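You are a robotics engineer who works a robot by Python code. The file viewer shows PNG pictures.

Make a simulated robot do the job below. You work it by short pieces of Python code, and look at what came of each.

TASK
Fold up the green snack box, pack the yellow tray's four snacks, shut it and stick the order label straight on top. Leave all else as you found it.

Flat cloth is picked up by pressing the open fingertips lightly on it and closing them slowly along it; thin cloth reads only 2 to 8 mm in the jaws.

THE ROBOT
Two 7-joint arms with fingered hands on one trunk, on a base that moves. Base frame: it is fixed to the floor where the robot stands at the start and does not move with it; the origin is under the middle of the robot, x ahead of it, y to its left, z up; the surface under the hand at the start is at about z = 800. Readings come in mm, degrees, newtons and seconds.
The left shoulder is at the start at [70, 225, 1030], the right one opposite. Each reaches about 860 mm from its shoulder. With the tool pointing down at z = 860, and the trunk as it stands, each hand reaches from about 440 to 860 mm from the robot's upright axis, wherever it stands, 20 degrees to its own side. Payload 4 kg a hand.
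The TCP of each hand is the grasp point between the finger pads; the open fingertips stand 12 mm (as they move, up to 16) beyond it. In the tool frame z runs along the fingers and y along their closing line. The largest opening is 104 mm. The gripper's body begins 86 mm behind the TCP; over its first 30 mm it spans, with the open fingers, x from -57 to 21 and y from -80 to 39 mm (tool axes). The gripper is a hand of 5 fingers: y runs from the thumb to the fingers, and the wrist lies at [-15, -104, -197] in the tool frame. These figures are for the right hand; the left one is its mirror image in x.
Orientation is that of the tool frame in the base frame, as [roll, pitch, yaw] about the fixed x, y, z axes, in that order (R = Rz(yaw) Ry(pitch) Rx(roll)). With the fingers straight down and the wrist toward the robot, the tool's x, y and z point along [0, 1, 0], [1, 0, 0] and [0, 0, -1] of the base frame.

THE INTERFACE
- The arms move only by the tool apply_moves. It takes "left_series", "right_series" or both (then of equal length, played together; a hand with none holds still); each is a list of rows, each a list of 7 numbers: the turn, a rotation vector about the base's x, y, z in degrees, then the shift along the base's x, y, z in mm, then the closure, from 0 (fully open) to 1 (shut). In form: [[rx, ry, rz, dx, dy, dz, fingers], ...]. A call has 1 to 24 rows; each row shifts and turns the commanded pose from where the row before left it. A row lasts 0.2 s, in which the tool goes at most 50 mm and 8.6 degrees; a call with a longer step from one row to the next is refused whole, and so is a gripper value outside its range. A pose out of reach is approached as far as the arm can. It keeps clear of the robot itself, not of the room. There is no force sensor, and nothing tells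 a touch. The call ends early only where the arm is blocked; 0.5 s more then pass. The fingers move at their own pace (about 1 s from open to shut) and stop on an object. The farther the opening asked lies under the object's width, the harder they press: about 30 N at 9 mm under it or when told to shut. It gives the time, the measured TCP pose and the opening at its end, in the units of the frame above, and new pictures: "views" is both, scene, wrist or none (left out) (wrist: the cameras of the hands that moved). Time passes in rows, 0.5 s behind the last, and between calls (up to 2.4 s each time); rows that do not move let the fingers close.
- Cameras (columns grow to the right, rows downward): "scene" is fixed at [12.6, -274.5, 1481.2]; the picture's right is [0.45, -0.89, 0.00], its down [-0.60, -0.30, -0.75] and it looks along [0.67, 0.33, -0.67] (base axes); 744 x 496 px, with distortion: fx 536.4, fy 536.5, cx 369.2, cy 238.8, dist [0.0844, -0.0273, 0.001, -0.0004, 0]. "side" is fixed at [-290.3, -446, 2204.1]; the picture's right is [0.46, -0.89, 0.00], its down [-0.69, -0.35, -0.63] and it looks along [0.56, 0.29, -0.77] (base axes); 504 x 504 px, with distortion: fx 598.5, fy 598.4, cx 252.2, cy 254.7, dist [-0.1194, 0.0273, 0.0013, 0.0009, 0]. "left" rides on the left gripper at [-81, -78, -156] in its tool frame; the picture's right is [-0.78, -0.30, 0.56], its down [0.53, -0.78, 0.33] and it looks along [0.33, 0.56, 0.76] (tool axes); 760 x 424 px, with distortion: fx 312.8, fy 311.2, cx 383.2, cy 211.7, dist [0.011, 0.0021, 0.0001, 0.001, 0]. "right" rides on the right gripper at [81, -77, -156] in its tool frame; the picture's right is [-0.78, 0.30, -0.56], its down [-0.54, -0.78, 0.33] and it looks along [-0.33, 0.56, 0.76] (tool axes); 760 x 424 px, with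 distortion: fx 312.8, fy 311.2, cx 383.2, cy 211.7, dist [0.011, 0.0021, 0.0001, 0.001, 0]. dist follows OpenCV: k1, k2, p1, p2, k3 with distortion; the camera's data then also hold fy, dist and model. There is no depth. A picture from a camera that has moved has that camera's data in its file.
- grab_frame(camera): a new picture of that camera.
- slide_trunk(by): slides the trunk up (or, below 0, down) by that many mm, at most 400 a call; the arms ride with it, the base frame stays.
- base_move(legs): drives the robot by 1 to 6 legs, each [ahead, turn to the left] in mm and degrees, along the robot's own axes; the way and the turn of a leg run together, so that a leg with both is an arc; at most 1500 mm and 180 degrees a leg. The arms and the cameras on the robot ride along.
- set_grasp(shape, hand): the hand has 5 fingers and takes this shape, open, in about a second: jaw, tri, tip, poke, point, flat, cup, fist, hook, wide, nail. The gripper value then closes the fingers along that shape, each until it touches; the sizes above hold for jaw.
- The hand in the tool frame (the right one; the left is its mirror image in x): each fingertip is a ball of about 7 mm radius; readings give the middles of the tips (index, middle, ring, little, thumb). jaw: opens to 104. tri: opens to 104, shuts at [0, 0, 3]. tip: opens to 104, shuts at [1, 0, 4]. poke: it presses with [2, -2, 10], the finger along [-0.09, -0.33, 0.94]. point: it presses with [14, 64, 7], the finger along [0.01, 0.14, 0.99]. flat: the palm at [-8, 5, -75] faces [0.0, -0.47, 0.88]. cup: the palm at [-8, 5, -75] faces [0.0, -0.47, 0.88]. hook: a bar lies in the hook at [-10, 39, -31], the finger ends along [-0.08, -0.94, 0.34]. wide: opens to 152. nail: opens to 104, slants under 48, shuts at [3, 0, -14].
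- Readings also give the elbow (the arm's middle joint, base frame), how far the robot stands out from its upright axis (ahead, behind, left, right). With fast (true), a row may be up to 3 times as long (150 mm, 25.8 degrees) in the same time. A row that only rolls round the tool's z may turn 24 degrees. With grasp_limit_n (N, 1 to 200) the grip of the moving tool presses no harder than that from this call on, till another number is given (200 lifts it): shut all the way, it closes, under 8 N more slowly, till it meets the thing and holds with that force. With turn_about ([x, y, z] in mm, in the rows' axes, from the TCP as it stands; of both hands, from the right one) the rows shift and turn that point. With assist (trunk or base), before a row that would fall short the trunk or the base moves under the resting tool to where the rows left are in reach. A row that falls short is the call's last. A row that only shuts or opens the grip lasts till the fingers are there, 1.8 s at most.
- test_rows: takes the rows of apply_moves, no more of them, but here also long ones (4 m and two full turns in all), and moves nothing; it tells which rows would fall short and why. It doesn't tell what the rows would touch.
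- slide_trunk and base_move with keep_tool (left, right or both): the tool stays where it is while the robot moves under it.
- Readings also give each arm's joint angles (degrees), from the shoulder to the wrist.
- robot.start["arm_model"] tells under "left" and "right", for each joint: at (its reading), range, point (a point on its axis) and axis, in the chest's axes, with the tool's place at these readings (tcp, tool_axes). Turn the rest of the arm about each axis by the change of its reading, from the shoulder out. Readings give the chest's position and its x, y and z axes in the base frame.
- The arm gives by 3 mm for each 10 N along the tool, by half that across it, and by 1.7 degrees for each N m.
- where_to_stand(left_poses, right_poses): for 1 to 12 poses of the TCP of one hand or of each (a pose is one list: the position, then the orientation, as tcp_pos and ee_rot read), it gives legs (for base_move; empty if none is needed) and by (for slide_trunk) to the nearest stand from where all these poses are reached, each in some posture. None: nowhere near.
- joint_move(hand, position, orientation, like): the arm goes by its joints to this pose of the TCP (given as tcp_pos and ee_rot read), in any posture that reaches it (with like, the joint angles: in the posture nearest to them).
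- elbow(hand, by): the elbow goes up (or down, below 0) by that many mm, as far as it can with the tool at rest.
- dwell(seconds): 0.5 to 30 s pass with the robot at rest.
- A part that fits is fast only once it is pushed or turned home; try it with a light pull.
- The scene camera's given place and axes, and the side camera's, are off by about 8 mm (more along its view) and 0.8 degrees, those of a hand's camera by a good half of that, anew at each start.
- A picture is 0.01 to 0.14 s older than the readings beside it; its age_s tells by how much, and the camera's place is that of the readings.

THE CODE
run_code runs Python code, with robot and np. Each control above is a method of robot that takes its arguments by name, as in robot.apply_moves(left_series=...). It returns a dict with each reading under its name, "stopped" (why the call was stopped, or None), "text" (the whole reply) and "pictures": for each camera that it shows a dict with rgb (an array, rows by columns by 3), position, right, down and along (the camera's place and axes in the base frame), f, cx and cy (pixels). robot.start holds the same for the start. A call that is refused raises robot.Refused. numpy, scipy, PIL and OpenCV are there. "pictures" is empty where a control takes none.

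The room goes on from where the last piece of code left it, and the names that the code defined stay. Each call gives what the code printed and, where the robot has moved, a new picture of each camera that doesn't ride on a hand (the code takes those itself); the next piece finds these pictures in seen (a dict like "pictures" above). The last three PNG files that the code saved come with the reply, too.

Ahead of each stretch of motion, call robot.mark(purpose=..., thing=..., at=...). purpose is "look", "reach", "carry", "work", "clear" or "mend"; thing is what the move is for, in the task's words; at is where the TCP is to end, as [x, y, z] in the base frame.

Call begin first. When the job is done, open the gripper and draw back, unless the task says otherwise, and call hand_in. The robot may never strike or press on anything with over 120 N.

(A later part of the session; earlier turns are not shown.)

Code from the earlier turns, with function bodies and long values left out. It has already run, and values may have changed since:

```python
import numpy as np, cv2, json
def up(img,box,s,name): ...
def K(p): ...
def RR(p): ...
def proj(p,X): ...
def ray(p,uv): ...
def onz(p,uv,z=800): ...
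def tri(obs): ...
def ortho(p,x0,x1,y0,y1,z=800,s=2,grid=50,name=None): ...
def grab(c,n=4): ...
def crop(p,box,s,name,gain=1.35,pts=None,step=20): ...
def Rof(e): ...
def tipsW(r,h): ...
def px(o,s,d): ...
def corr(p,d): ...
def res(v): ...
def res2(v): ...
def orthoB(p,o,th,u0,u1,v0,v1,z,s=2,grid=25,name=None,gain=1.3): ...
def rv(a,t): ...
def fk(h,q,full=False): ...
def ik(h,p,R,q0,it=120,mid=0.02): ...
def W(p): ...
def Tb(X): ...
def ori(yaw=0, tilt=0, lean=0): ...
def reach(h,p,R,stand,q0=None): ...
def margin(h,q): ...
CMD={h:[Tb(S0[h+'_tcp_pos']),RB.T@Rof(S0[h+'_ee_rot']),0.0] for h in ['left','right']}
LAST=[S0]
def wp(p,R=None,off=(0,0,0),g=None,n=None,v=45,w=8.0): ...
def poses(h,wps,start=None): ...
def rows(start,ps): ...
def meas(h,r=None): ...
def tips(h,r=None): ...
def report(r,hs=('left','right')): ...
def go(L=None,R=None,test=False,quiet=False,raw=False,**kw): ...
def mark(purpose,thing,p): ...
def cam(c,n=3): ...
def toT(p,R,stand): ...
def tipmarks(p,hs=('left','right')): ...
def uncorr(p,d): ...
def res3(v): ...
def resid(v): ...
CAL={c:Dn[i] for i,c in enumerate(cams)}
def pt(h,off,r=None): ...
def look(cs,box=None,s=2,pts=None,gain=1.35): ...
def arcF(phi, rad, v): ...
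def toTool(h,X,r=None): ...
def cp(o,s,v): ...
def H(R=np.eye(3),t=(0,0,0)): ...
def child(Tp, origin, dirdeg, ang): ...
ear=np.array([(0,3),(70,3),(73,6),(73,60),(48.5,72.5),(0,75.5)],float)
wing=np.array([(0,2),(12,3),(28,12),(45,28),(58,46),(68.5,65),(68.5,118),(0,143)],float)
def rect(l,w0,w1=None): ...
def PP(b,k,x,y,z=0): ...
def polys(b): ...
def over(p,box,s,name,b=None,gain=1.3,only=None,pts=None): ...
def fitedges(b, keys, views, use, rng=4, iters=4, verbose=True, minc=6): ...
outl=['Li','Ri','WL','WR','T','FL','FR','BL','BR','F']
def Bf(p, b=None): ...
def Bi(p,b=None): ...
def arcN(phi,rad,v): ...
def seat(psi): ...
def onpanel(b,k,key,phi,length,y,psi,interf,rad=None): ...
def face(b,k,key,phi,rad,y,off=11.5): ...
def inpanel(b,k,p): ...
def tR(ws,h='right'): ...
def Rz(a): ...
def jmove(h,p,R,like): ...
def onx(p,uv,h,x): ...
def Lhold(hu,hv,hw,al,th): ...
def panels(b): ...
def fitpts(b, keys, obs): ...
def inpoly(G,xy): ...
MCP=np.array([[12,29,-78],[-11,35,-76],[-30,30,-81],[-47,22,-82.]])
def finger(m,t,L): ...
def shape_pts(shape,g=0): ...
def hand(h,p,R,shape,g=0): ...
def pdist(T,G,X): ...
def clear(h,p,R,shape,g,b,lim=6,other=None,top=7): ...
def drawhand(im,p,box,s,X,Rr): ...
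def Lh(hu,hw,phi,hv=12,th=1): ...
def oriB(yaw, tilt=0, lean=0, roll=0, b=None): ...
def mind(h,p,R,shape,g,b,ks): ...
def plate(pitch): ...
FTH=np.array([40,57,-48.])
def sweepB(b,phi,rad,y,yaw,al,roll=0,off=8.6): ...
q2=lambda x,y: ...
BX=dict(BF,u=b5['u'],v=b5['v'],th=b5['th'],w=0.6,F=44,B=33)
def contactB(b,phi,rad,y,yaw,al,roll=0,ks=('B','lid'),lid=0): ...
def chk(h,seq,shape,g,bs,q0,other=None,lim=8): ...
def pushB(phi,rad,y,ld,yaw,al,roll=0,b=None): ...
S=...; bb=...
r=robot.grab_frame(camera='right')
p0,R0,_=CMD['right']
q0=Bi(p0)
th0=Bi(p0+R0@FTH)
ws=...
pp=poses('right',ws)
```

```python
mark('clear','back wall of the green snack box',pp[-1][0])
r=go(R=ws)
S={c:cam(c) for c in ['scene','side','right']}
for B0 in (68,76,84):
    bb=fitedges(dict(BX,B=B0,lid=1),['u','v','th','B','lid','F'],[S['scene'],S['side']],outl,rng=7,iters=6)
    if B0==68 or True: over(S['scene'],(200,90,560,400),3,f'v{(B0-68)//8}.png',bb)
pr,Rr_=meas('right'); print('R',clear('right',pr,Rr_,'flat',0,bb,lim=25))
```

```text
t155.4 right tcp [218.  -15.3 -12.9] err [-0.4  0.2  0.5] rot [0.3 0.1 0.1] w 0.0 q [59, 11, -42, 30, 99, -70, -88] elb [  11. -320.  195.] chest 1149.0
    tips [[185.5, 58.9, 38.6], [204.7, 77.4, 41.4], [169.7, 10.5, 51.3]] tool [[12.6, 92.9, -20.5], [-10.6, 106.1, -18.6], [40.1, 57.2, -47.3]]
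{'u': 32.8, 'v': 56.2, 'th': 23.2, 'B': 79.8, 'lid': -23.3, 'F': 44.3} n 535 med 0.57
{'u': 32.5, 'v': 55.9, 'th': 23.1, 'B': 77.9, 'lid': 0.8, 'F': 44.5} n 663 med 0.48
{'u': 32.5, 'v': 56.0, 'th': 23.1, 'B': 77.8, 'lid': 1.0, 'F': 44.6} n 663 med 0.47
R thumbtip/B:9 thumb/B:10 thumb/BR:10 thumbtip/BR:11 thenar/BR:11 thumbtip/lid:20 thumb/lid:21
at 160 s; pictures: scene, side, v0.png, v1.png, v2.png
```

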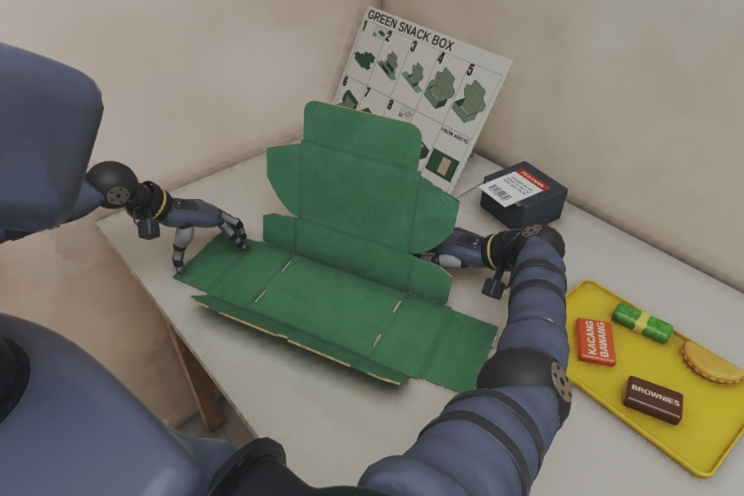

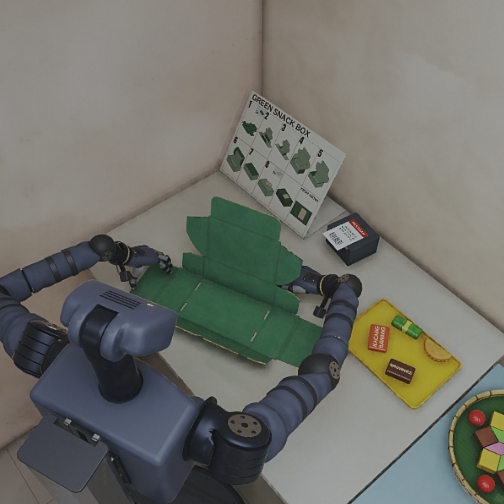

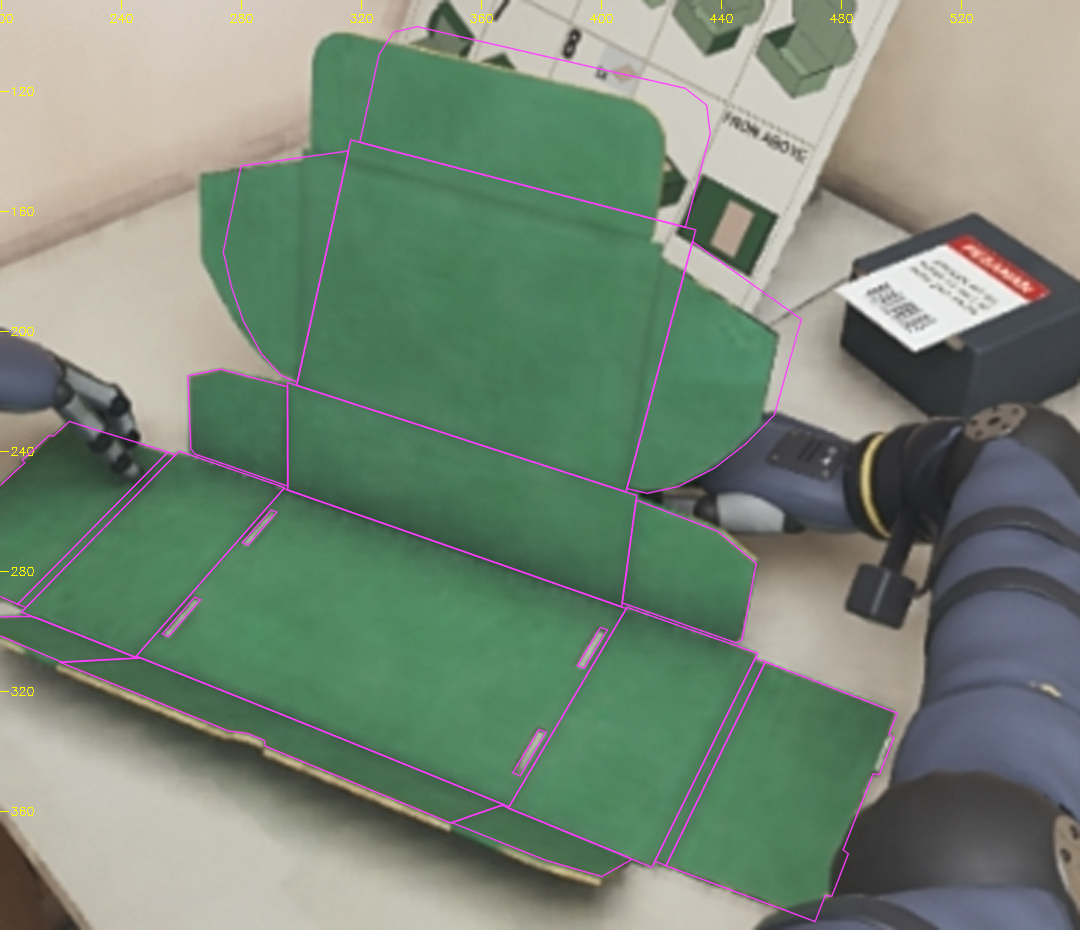

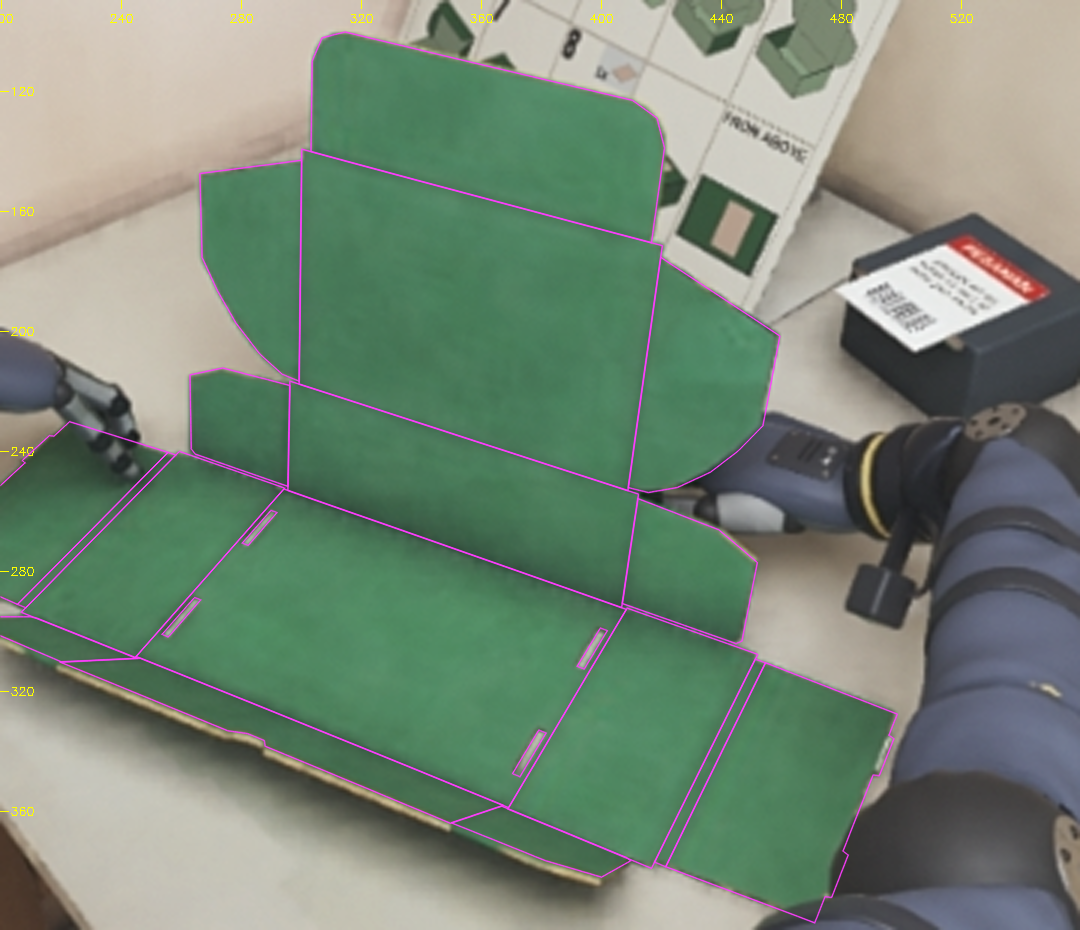

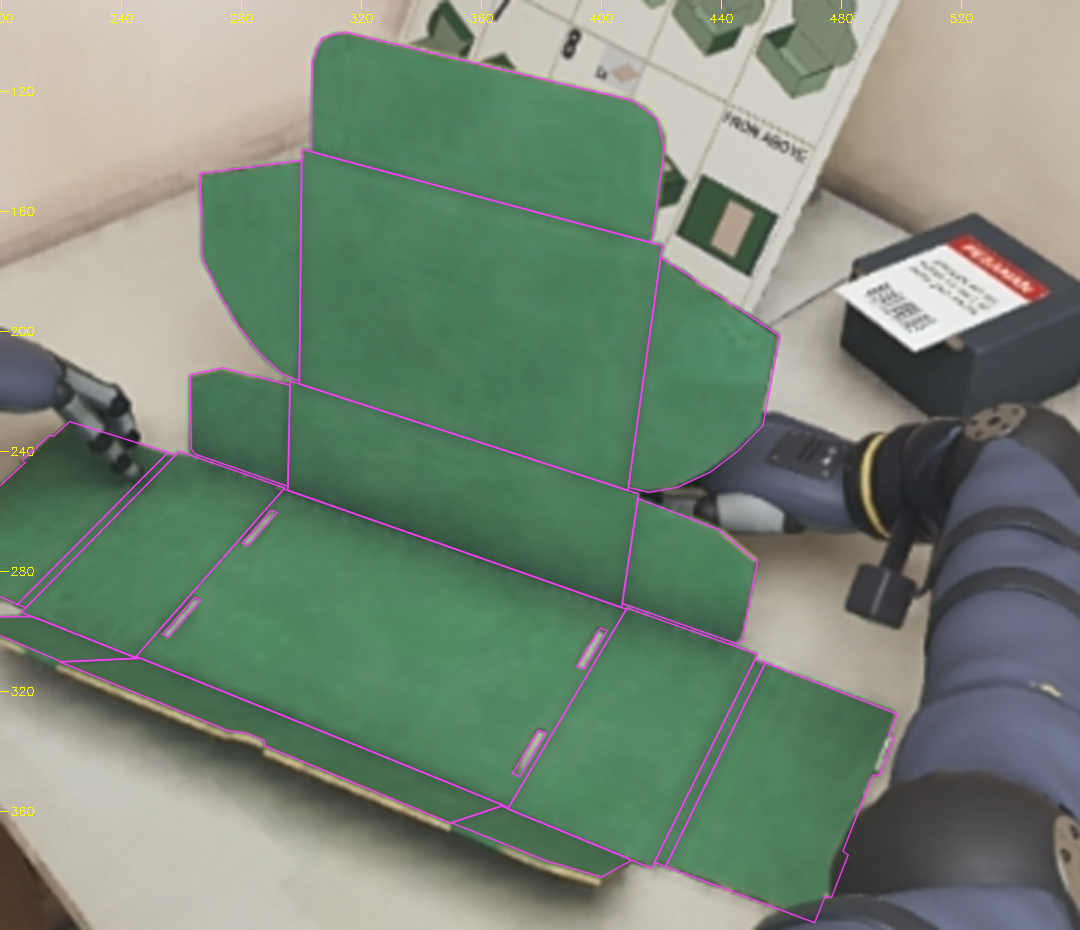

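```python
BX.update(u=32.6,v=56.0,th=23.1,B=78,lid=1,F=44.5,BR=3)
EY={'BR':1,'FR':-1,'FL':1,'BL':-1}
MT=np.array([-11,107,-19.])
def push(h,shape,g,anchor,bb,k,x,y,R,ks=None,gap=0):
    a=np.array(anchor,float)*([-1,1,1] if h=='left' else 1); T,G=panels(bb); n=T[k][:3,2]
    p=PP(bb,k,x,y,-45)-R@a
    for i in range(10): p=p+n*(mind(h,p,R,shape,g,bb,ks or (k,))[0]-gap)
    return (p,R),bb
def earB(e,rest,rad,hh,el=64): return rest+4.7*min(e,el)/rad*np.cos(np.radians(e))*hh/14
pL3=Bf((24,48,-0.5)); RL3=oriB(-88,1.0)
p0,R0,_=CMD['left']; print(Bi(p0))
wl=[wp(p0+[0,0,20],n=1),wp(Bf((5,150,34)),oriB(-66,1),n=5),wp(Bf((24,55,26)),RL3,n=3),wp(Bf((24,48,14)),n=1),wp(pL3,n=2)]
pl=poses('left',wl)
chk('left',[(p,R) for p,R,g in pl],'jaw',0,[BX]*len(pl),LAST[0]['left_joint angles'],lim=14)
oL=hand('left',pL3,RL3,'jaw',0)
o=[]
for e,yaw,tl,x in [(3,84,8,58),(18,84,4,58),(36,84,0,56),(54,84,-4,54),(72,82,-8,52),(90,76,-12,50),(108,68,-16,50),(124,60,-20,52),(138,53,-23,54),(148,48,-25,55)]:
    bb=dict(BX,BR=e,B=earB(e,78,55,42)); o.append(push('right','flat',0,MT,bb,'BR',x,42,oriB(yaw,tl)))
chk('right',[a for a,_ in o],'flat',0,[b for _,b in o],LAST[0]['right_joint angles'],oL)
for (p,R),bb in o: print(round(bb['B']),[inpanel(bb,'BR',p+R@np.array(t)).round(0).tolist() for t in [(13,99,-24),(-11,107,-19),(-32,99,-25),(-54,77,-35)]])
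print(clear('left',pL3+[0,0,12],RL3,'jaw',0,o[-1][1],lim=25),'|',clear('left',pL3+[0,0,12],RL3,'jaw',0,dict(BX,F=142,B=86),lim=25))
```

```text
[ -6.51734525 243.39356071  -0.5       ]
[ -7. 243.  20.] q [30, 65, -40, 105, 69, -51, -2] 0.1 0.0 thumbtip/Li:6 middletip/Li:7 indextip/Li:8 thumbtip/table:8 indextip/Ls:9 middletip/table:10 indextip/L:11
[ -4. 225.  22.] q [33, 62, -41, 103, 73, -53, -11] 0.0 0.0 thumbtip/Li:9 middletip/L:10 middletip/Ls:10 indextip/L:11 middletip/Li:11 thumbtip/table:11 middletip/table:13
[ -2. 206.  25.] q [36, 60, -42, 102, 77, -56, -18] 0.0 0.0 littletip/BL:11 thumbtip/Li:12 ringtip/BL:13 middletip/L:13
[  0. 187.  28.] q [38, 57, -43, 100, 80, -59, -25] 0.0 0.0 littletip/BL:9
[  3. 169.  31.] q [41, 53, -44, 98, 83, -63, -32] 0.0 0.0 littletip/BL:10
[  5. 150.  34.] q [44, 50, -45, 95, 85, -66, -38] 0.0 0.0 littletip/B:12 littletip/BL:12
[ 11. 118.  31.] q [47, 45, -48, 91, 86, -70, -43] 0.0 0.0 littletip/B:10
[18. 87. 29.] q [50, 39, -50, 87, 87, -73, -49] 0.0 0.0 littletip/B:9 little/B:12
[24. 55. 26.] q [52, 33, -52, 81, 88, -76, -55] 0.0 0.0 littletip/B:9 little/B:11 little/lid:12 thumbtip/base:13 middletip/base:13 thumbtip/L:13
[24. 48. 14.] q [52, 32, -52, 81, 87, -75, -55] 0.2 0.0 thumbtip/base:1 middletip/base:1 indextip/base:2 thumbtip/table:3 middletip/table:4 ringtip/base:5 indextip/table:5
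[24. 48.  7.] q [51, 32, -52, 80, 87, -74, -56] 0.1 0.0 thumbtip/base:-6 middletip/base:-6 indextip/base:-5 thumbtip/table:-4 middletip/table:-3 ringtip/base:-2 indextip/table:-2
[24. 48. -0.] q [51, 32, -53, 79, 86, -74, -57] 0.1 0.0 middletip/table:-11 thumbtip/table:-11 indextip/table:-10 thumbtip/base:-8 middletip/base:-7 indextip/base:-7 ringtip/base:-7
[  94. -276.    3.] q [55, 31, -45, 55, 96, -78, -77] 0.0 0.0 indextip/BR:0 index/BR:3
[  71. -283.   15.] q [53, 36, -46, 65, 93, -78, -70] 0.1 0.0 indextip/BR:0
[  46. -280.   25.] q [52, 40, -48, 76, 91, -78, -62] 0.0 0.0 indextip/BR:0
[  24. -267.   34.] q [52, 41, -50, 84, 87, -79, -54] 0.0 0.0 indextip/BR:0
[  10. -247.   45.] q [54, 41, -52, 90, 83, -80, -44] 0.0 0.0 indextip/BR:0 middletip/BR:3
[  -0. -225.   56.] q [56, 39, -54, 95, 77, -82, -31] 0.0 0.0 middletip/BR:0 indextip/BR:1 middle/BR:7
[  -9. -203.   67.] q [58, 36, -57, 98, 72, -85, -16] 0.0 0.0 middletip/BR:0 indextip/BR:5 middle/BR:8
[ -15. -179.   76.] q [61, 32, -59, 98, 68, -90, -3] 0.0 0.0 middletip/BR:0 ringtip/BR:6
[ -17. -158.   81.] q [63, 27, -61, 96, 65, -93, 6] 0.0 0.0 middletip/BR:0 ringtip/BR:4
[ -16. -143.   83.] q [64, 24, -62, 94, 64, -95, 12] 0.0 0.0 middletip/BR:0 ringtip/BR:3
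79 [[65.0, 41.0, -9.0], [58.0, 42.0, -34.0], [68.0, 51.0, -53.0], [92.0, 61.0, -72.0]]
82 [[71.0, 43.0, -8.0], [58.0, 42.0, -30.0], [62.0, 50.0, -52.0], [80.0, 61.0, -77.0]]
85 [[75.0, 45.0, -8.0], [56.0, 42.0, -25.0], [53.0, 50.0, -47.0], [61.0, 61.0, -76.0]]
86 [[77.0, 46.0, -7.0], [54.0, 42.0, -18.0], [44.0, 50.0, -37.0], [42.0, 63.0, -67.0]]
83 [[77.0, 45.0, -7.0], [52.0, 42.0, -11.0], [37.0, 51.0, -26.0], [28.0, 67.0, -54.0]]
78 [[76.0, 43.0, -9.0], [50.0, 42.0, -8.0], [33.0, 53.0, -20.0], [20.0, 71.0, -44.0]]
73 [[75.0, 41.0, -13.0], [50.0, 42.0, -8.0], [32.0, 55.0, -17.0], [17.0, 74.0, -38.0]]
69 [[76.0, 40.0, -16.0], [52.0, 42.0, -8.0], [34.0, 55.0, -14.0], [17.0, 75.0, -34.0]]
66 [[77.0, 40.0, -19.0], [54.0, 42.0, -8.0], [36.0, 56.0, -13.0], [16.0, 75.0, -30.0]]
64 [[77.0, 40.0, -21.0], [55.0, 42.0, -8.0], [36.0, 55.0, -11.0], [15.0, 74.0, -28.0]]
middletip/base:-1 thumbtip/base:-1 indextip/base:0 middletip/table:1 thumbtip/table:1 indextip/table:2 ringtip/base:3 | middletip/base:-1 thumbtip/base:-1 palm/lid:-1 indextip/base:0 little/B:1 little/lid:1 middletip/table:1
at 160 s; pictures: none, as the robot has not moved
```

```python
IT=np.array([12,94,-21.])
_sp=shape_pts
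def shape_pts(shape,g=0):
    if shape!='flat': return _sp(shape,g)
    N,C,Rr=_sp(shape,g); C=C.copy(); m=(N=='indextip')|(N=='index'); d=np.linalg.norm(C[m]-MCP[0],axis=1); C[m]+=(d/d.max())[:,None]*(IT-[13,99,-24]); return N,C,Rr
pL3=Bf((17,48,-0.5)); RL3=oriB(-88,1.0)
p0,R0,_=CMD['left']
wl=[wp(p0+[0,0,20],n=1),wp(Bf((0,150,34)),oriB(-66,1),n=5),wp(Bf((17,55,26)),RL3,n=3),wp(Bf((17,48,14)),n=1),wp(pL3,n=2)]
oL=hand('left',pL3,RL3,'jaw',0)
o=[]
for e,yaw,tl,an,x in [(3,82,8,IT,60),(20,82,4,IT,61),(38,82,0,IT,62),(56,82,-4,IT,63),(74,81,-8,IT,64),(92,77,-12,MT,42),(110,70,-16,MT,43),(126,63,-19,MT,45),(139,57,-21,MT,47),(148,53,-22,MT,48)]:
    bb=dict(BX,BR=e,B=earB(e,78,55,42)); o.append(push('right','flat',0,an,bb,'BR',x,42,oriB(yaw,tl)))
pre=[wp(Bf((143,-110,40)),oriB(78,17),off=IT,n=1),wp(Bf((138,-152,42)),oriB(78,14),off=IT,n=1),wp(Bf((120,-174,42)),oriB(80,11),off=IT,n=1)]
pp=poses('right',pre)
chk('right',[(p,R) for p,R,g in pp]+[a for a,_ in o],'flat',0,[BX]*3+[b for _,b in o],LAST[0]['right_joint angles'],oL)
for (p,R),bb in o: print(round(bb['B']),[inpanel(bb,'BR',p+R@np.array(t)).round(0).tolist() for t in [IT,MT]],Bi(p+R@MT).round(0))
print(Bi(pt('right',IT)))
```

```text
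[ 137. -194.   -8.] q [56, 20, -43, 42, 98, -70, -80] 0.0 0.0 thumbtip/BR:8
[ 132. -239.   -1.] q [56, 24, -43, 44, 97, -73, -79] 0.0 0.0 thumbtip/BR:5
[ 116. -263.    3.] q [56, 28, -44, 49, 96, -76, -78] 0.0 0.0 
[  93. -266.    7.] q [54, 32, -45, 58, 95, -76, -73] 0.0 0.0 index/BR:0 indextip/BR:0
[  68. -268.   17.] q [52, 36, -47, 69, 92, -76, -65] 0.0 0.0 indextip/BR:0 index/BR:2
[  47. -263.   25.] q [52, 39, -48, 77, 89, -76, -58] 0.0 0.0 indextip/BR:0 index/BR:6
[  31. -253.   32.] q [53, 40, -51, 83, 86, -77, -51] 0.0 0.0 indextip/BR:0 middletip/BR:6
[  21. -238.   43.] q [55, 39, -53, 87, 82, -79, -44] 0.0 0.0 middletip/BR:0 indextip/BR:2 middle/BR:7
[  10. -225.   55.] q [57, 38, -55, 92, 78, -82, -33] 0.0 0.0 middletip/BR:0 middle/BR:8 indextip/BR:8
[   1. -205.   66.] q [59, 35, -57, 95, 73, -85, -20] 0.0 0.0 middletip/BR:0 ringtip/BR:7
[  -4. -185.   72.] q [61, 32, -59, 96, 69, -88, -9] 0.0 0.0 middletip/BR:0 ringtip/BR:5
[  -7. -168.   75.] q [62, 29, -60, 95, 66, -90, 0] 0.0 0.0 middletip/BR:0 ringtip/BR:3
[  -7. -156.   76.] q [63, 27, -61, 94, 65, -91, 5] 0.0 0.0 middletip/BR:0 ringtip/BR:2
79 [[60.0, 42.0, -12.0], [49.0, 47.0, -35.0]] [ 118. -165.   41.]
83 [[61.0, 42.0, -8.0], [43.0, 44.0, -28.0]] [  94. -165.   44.]
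86 [[62.0, 42.0, -8.0], [39.0, 42.0, -22.0]] [  73. -159.   44.]
86 [[63.0, 42.0, -8.0], [37.0, 41.0, -14.0]] [  57. -147.   44.]
83 [[64.0, 42.0, -10.0], [38.0, 41.0, -8.0]] [  49. -133.   47.]
77 [[67.0, 41.0, -16.0], [42.0, 42.0, -8.0]] [  45. -121.   52.]
72 [[66.0, 39.0, -20.0], [43.0, 42.0, -8.0]] [  49. -107.   54.]
68 [[66.0, 38.0, -24.0], [45.0, 42.0, -8.0]] [ 54. -95.  56.]
66 [[66.0, 37.0, -26.0], [47.0, 42.0, -8.0]] [ 61. -84.  55.]
64 [[66.0, 37.0, -27.0], [48.0, 42.0, -8.0]] [ 66. -78.  53.]
[142.50494237 -56.57360779  39.40761887]
at 160 s; pictures: none, as the robot has not moved
```

```python
o=[]
for e,yaw,tl,an,x,hh in [(3,82,8,IT,60,42),(20,82,4,IT,61,39),(38,82,0,IT,62,36),(56,82,-4,IT,63,34),(74,81,-8,IT,65,32),(92,77,-12,MT,46,31),(110,70,-16,MT,49,30),(126,63,-19,MT,52,30),(139,57,-21,MT,54,30),(149,53,-22,MT,55,30)]:
    bb=dict(BX,BR=e,B=earB(e,78,55,hh)); o.append(push('right','flat',0,an,bb,'BR',x,hh,oriB(yaw,tl)))
ob=[]
for e,yaw,tl,x,hh in [(132,55,-22,54,32),(112,57,-22,54,36),(92,58,-22,54,42),(72,58,-22,56,50)]:
    bb=dict(BX,BR=e,B=earB(e,78,55,hh,max(e-84,0))); ob.append(push('right','flat',0,MT,bb,'BR',x,hh,oriB(yaw,tl)))
chk('right',[a for a,_ in o+ob],'flat',0,[b for _,b in o+ob],LAST[0]['right_joint angles'],oL)
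print([Bi(p+R@MT).round(0).tolist() for (p,R),_ in o+ob])
mark('reach','base of the green snack box (hold down)',pL3)
r=go(L=wl)
mark('work','back right ear of the green snack box',o[-1][0][0])
r=go(R=pre+[wp(p,R,n=1) for (p,R),_ in o],views='both'); Pdeep=r['pictures']
mark('clear','back right ear of the green snack box',ob[-1][0][0])
r=go(R=[wp(p,R,n=1) for (p,R),_ in ob])
```

```text
[  93. -266.    7.] q [54, 32, -45, 58, 95, -76, -73] 0.0 0.0 index/BR:0 indextip/BR:0
[  68. -268.   14.] q [52, 36, -47, 69, 92, -76, -65] 0.0 0.0 indextip/BR:0 index/BR:2
[  48. -263.   19.] q [51, 39, -48, 77, 89, -76, -59] 0.0 0.0 indextip/BR:0 index/BR:6
[  31. -253.   25.] q [52, 39, -51, 83, 86, -77, -52] 0.0 0.0 indextip/BR:0 middletip/BR:6
[  19. -239.   34.] q [54, 39, -53, 87, 82, -79, -44] 0.0 0.0 middletip/BR:0 indextip/BR:2 middle/BR:7
[   3. -224.   45.] q [55, 39, -55, 93, 77, -81, -33] 0.0 0.0 middletip/BR:0 middle/BR:8 indextip/BR:8
[  -9. -203.   55.] q [57, 36, -57, 97, 72, -84, -19] 0.0 0.0 middletip/BR:0 ringtip/BR:7 middle/BR:8
[ -16. -181.   62.] q [59, 33, -59, 98, 68, -87, -7] 0.0 0.0 middletip/BR:0 ringtip/BR:4
[ -19. -163.   65.] q [60, 29, -61, 97, 65, -90, 1] 0.0 0.0 middletip/BR:0 ringtip/BR:2
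[ -17. -150.   65.] q [61, 27, -61, 96, 63, -91, 6] 0.0 0.0 middletip/BR:0 ringtip/BR:1
[ -26. -165.   69.] q [60, 30, -61, 99, 65, -91, 4] 0.0 0.0 middletip/BR:0 ringtip/BR:5
[ -33. -185.   72.] q [60, 33, -60, 102, 67, -91, 2] 0.0 0.0 middletip/BR:0 middle/BR:6
[ -33. -205.   76.] q [60, 36, -59, 102, 69, -91, -1] 0.0 0.0 middletip/BR:0 indextip/BR:2 middle/BR:4
[ -26. -230.   83.] q [60, 39, -57, 102, 70, -91, -4] 0.0 0.0 indextip/BR:0 middletip/BR:6 middle/BR:8
[[118.0, -165.0, 41.0], [94.0, -165.0, 41.0], [73.0, -159.0, 38.0], [57.0, -147.0, 37.0], [47.0, -133.0, 38.0], [38.0, -121.0, 42.0], [38.0, -105.0, 44.0], [42.0, -91.0, 45.0], [49.0, -79.0, 44.0], [55.0, -72.0, 42.0], [44.0, -84.0, 46.0], [34.0, -102.0, 49.0], [33.0, -121.0, 54.0], [40.0, -146.0, 60.0]]
t163.1 left tcp [ 29.3 106.   11. ] err [-0.1 -0.9 11.5] rot [-0.5 -0.8 -0.1] w 95.7 q [50, 33, -51, 83, 86, -74, -55] elb [-306.  262.  172.] chest 1150.5
    tips [[48.5, 51.4, 10.1], [63.1, 57.5, 10.0], [5.3, 160.1, 8.5]] tool [[-5.6, 57.5, 2.7], [10.2, 58.2, 2.9], [1.1, -59.2, 0.7]]
Traceback (most recent call last):
  File "code88", line 12, in <module>
    r=go(R=pre+[wp(p,R,n=1) for (p,R),_ in o],views='both'); Pdeep=r['pictures']
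  File "code12", line 44, in go
    r=robot.apply_moves(**a,**kw)
Refused: row 1 steps farther than a row can; nothing moved
at 164 s; pictures: scene, side
```

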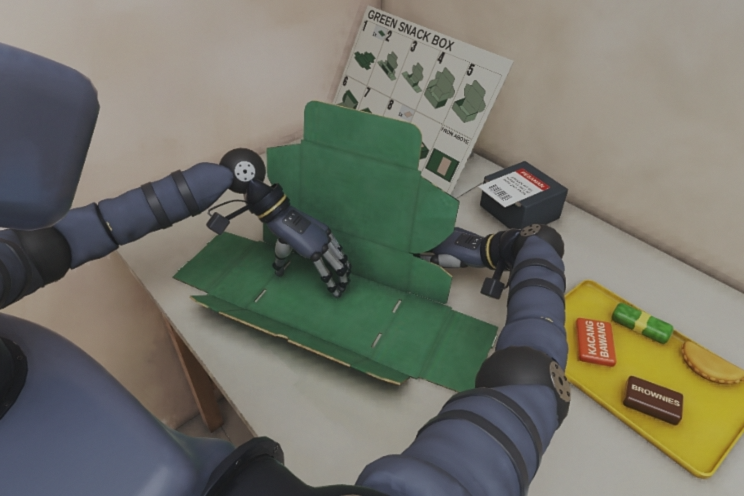

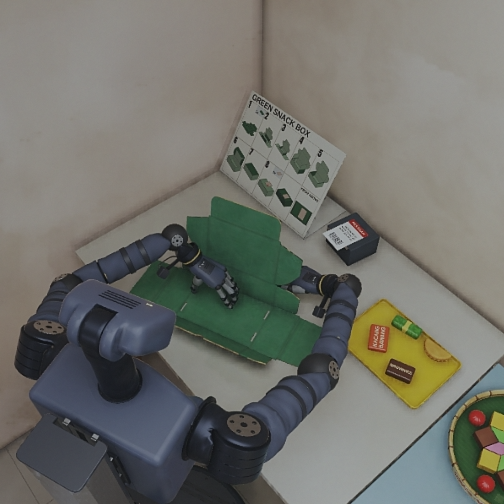

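```python
def W_(o,g=None): return [wp(p,R,g=g,v=48,w=8.4) for (p,R),_ in o]
pre=[wp(Bf((143,-104,40)),oriB(78,17),off=IT,v=49.5),wp(Bf((138,-148,42)),oriB(78,14),off=IT,v=49.5),wp(Bf((121,-174,42)),oriB(80,11),off=IT,v=49.5)]
print(len(poses('right',pre+W_(o))))
mark('work','back right ear of the green snack box',o[-1][0][0])
r=go(R=pre+W_(o),views='both'); Pdeep=r['pictures']
mark('clear','back right ear of the green snack box',ob[-1][0][0])
r=go(R=W_(ob))
pd_=corr(Pdeep['scene'],CAL['scene'])
over(pd_,(230,150,520,400),4,'v0.png',o[-1][1],only=['BR','B'])
over(corr(Pdeep['right'],CAL['right']),(0,0,760,424),2,'v1.png',o[-1][1],gain=1.2,only=['BR','B','base'])
```

```text
14
t168.3 right tcp [ 75.5 -88.5  64.8] err [ 0.   0.1 -0.1] rot [-0.  0. -0.] w 0.0 q [62, 27, -62, 96, 64, -90, 6] elb [  30. -408.  212.] chest 1150.1
    tips [[87.8, 10.1, 51.7], [111.2, 9.4, 42.3], [53.6, -10.2, 87.2]] tool [[11.8, 96.4, -24.8], [-11.1, 104.5, -18.0], [40.1, 57.2, -47.3]]
t170.1 right tcp [  98.4 -165.3   81.2] err [-0.6  0.4 -1.7] rot [-0.  -0.1 -0. ] w 0.0 q [61, 40, -59, 102, 72, -90, -4] elb [  21. -481.  232.] chest 1150.1
    tips [[101.5, -66.4, 68.2], [125.8, -62.2, 60.3], [69.7, -89.2, 103.6]] tool [[12.3, 95.9, -24.7], [-11.1, 106.2, -20.3], [40.1, 57.2, -47.3]]
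at 170 s; pictures: scene, side, v0.png, v1.png
```

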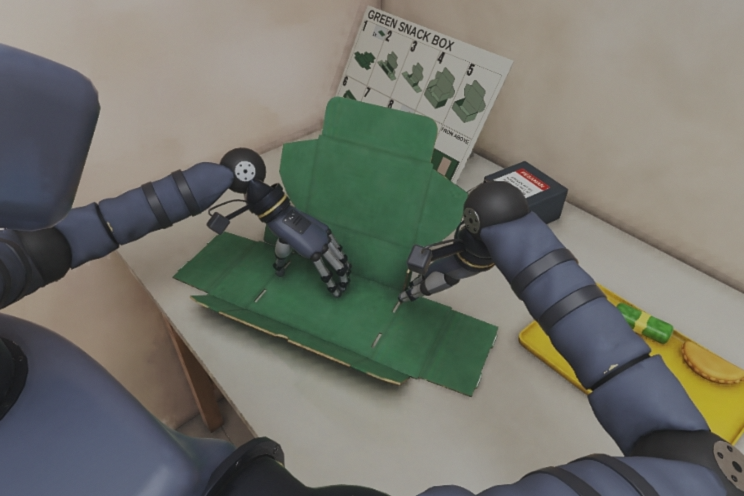

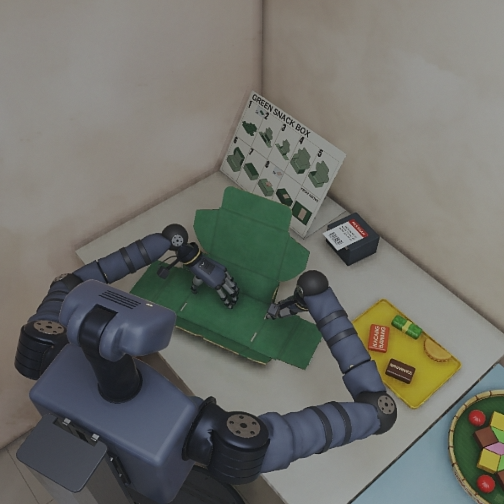

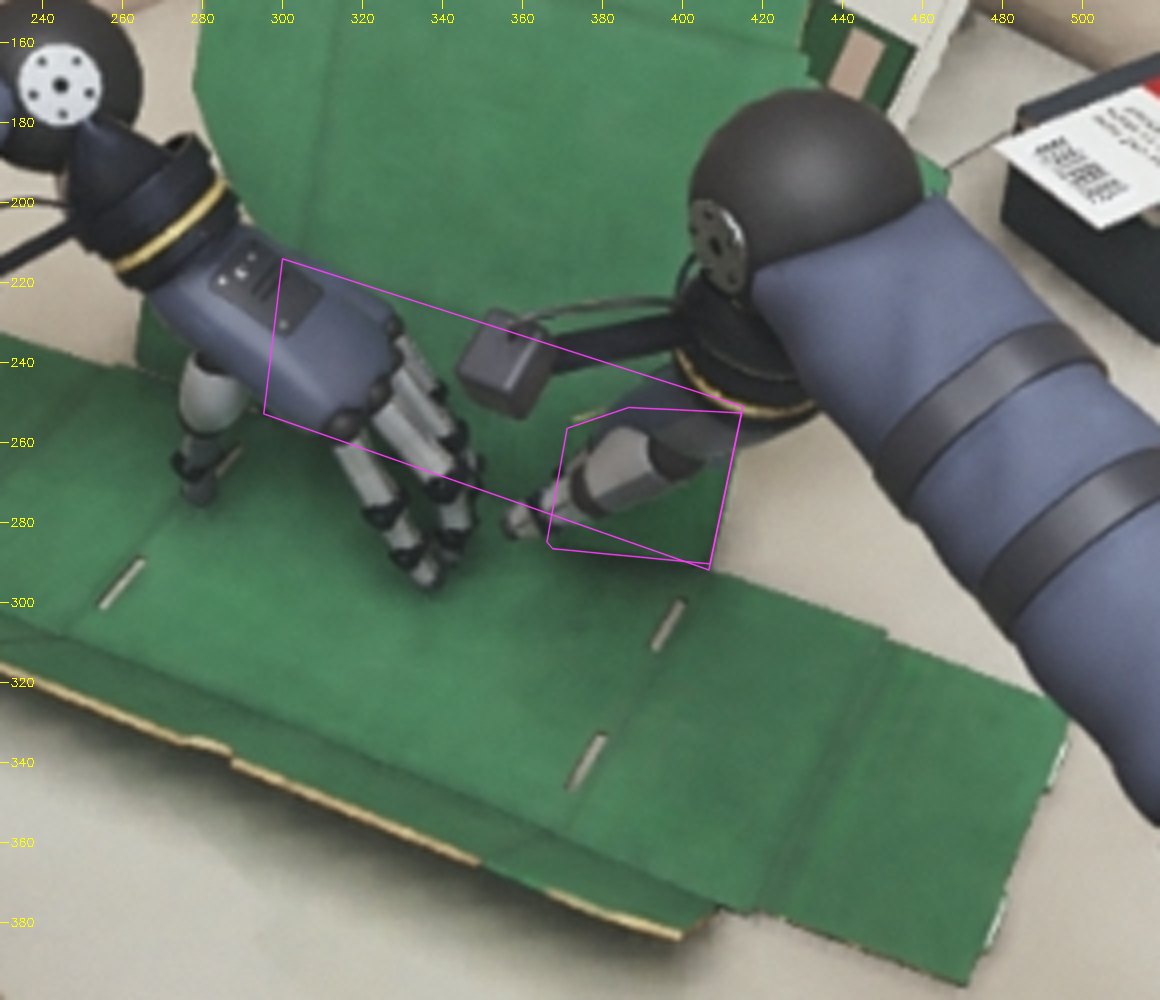

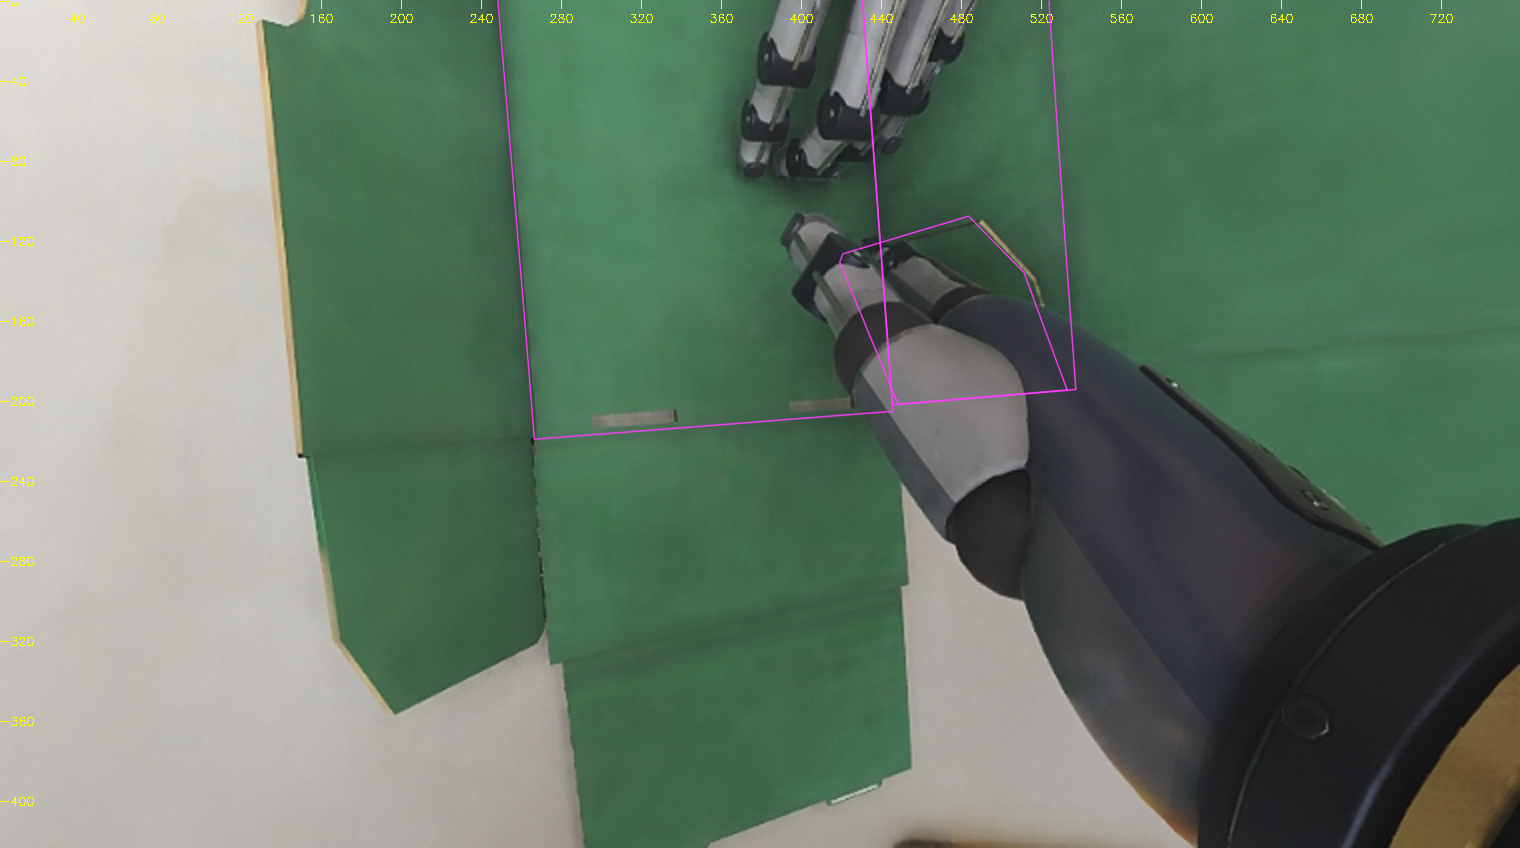

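```python
S={c:cam(c) for c in ['scene','side','right','left']}
bb=fitedges(dict(BX,B=68,BR=80),['u','v','th','B','lid','F'],[S['scene'],S['side']],[k for k in outl if k!='BR'],rng=7,iters=6)
over(S['scene'],(230,90,520,400),4,'v0.png',bb,only=['BR','B','lid','T'])
over(S['right'],(0,0,760,424),2,'v1.png',bb,gain=1.2,only=['BR','B','base'])
over(S['left'],(0,0,760,424),2,'v2.png',bb,gain=1.2,only=['BR','B','base'])
```

```text
{'u': 31.6, 'v': 56.4, 'th': 23.3, 'B': 58.2, 'lid': 6.2, 'F': 45.1} n 619 med 0.48
at 177 s; pictures: v0.png, v1.png, v2.png
```

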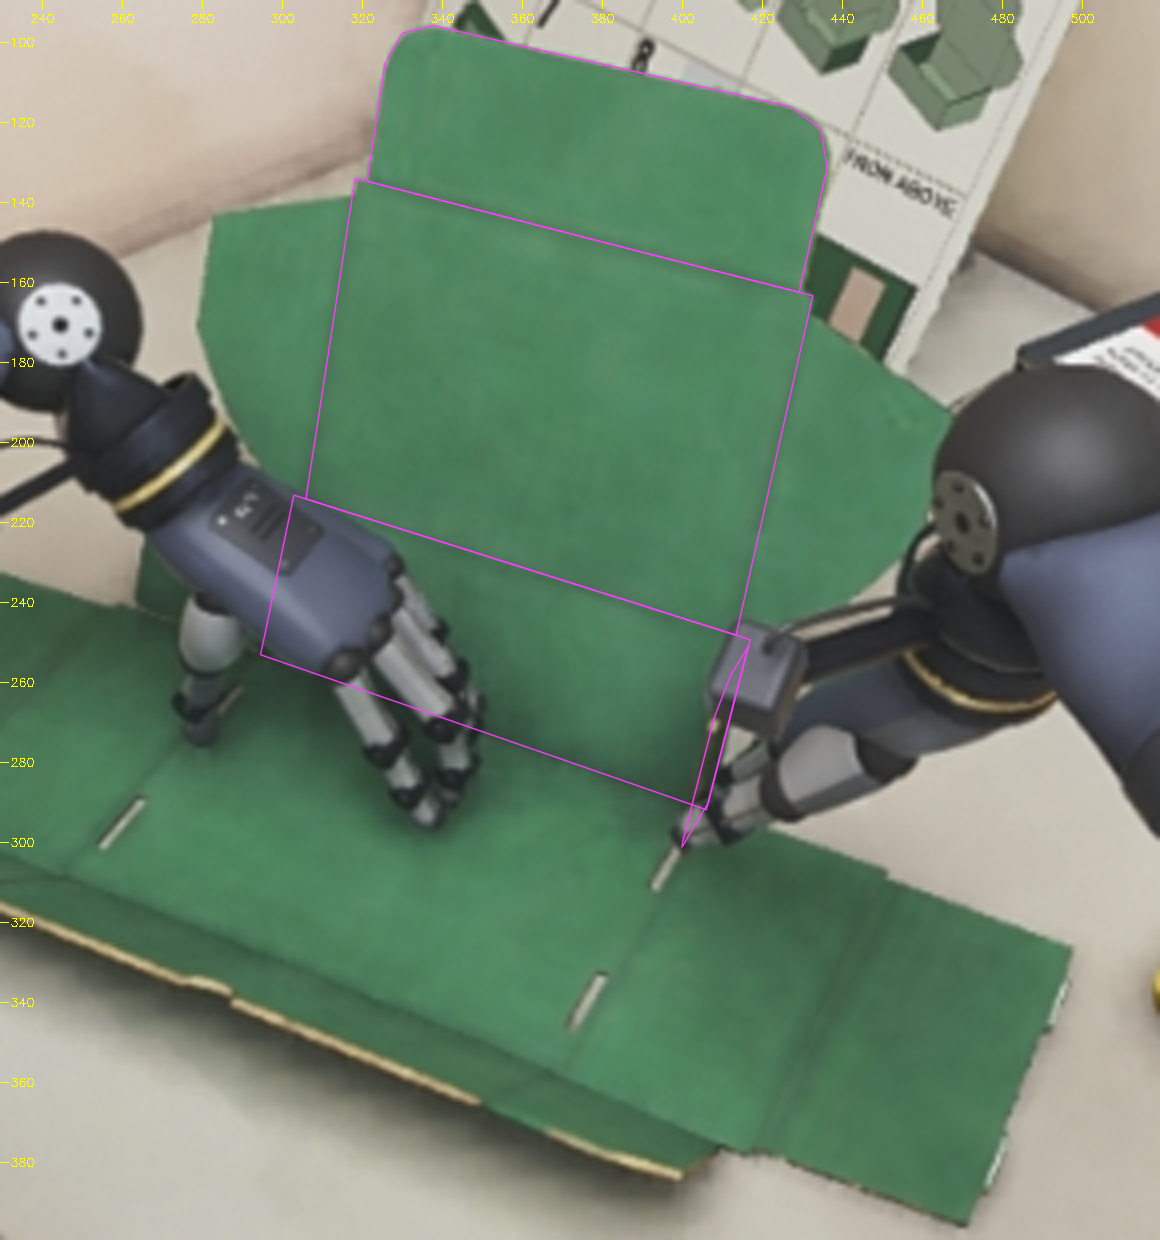

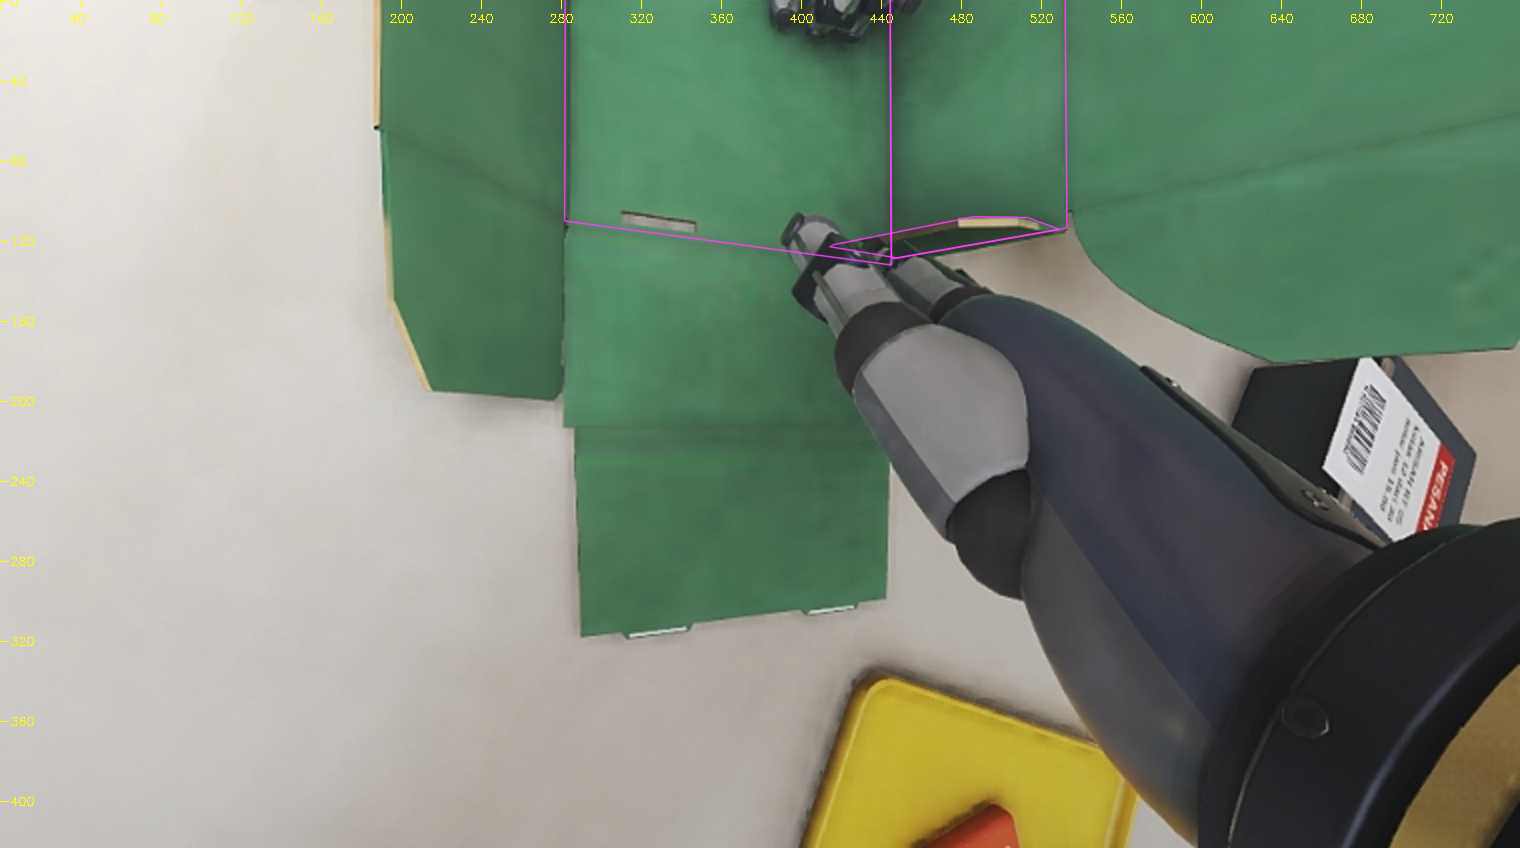

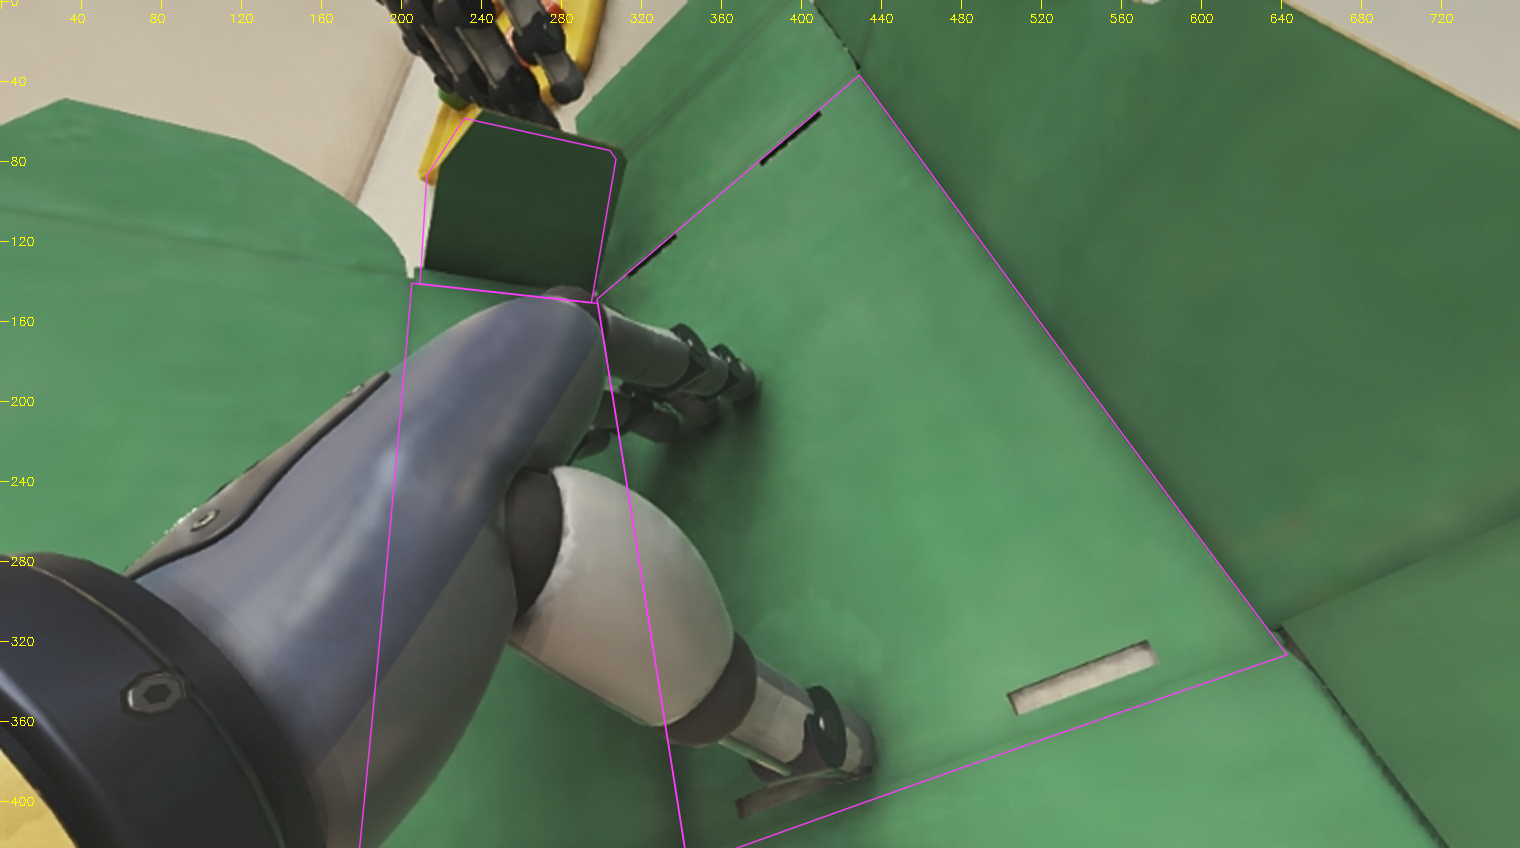

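```python
b3=fitedges(dict(BX,B=64,lid=0,BR=80),['u','v','th','B','lid','F'],[pd_],[k for k in outl if k!='BR'],rng=5,iters=6)
b4=dict(bb,B=62,lid=2)
over(S['right'],(380,70,560,170),8,'v0.png',dict(b4,BR=78),gain=1.5,only=['BR','B'],pts=tips('right'))
over(S['left'],(180,0,340,170),7,'v1.png',dict(b4,BR=78),gain=1.8,only=['BR','B'],pts=tips('right'))
for e in (72,76,80): print(e,[inpanel(dict(b4,BR=e),'BR',t).round(0).tolist() for t in tips('right')[:4]])
```

```text
{'u': 31.6, 'v': 55.9, 'th': 23.3, 'B': 58.7, 'lid': 8.0, 'F': 45.1} n 277 med 0.43
72 [[89.0, 30.0, 2.0], [68.0, 34.0, -11.0], [63.0, 48.0, -31.0], [71.0, 69.0, -55.0]]
76 [[89.0, 30.0, -4.0], [67.0, 34.0, -16.0], [61.0, 48.0, -35.0], [67.0, 69.0, -60.0]]
80 [[89.0, 30.0, -11.0], [65.0, 34.0, -21.0], [59.0, 48.0, -39.0], [63.0, 69.0, -65.0]]
at 177 s; pictures: v0.png, v1.png
```

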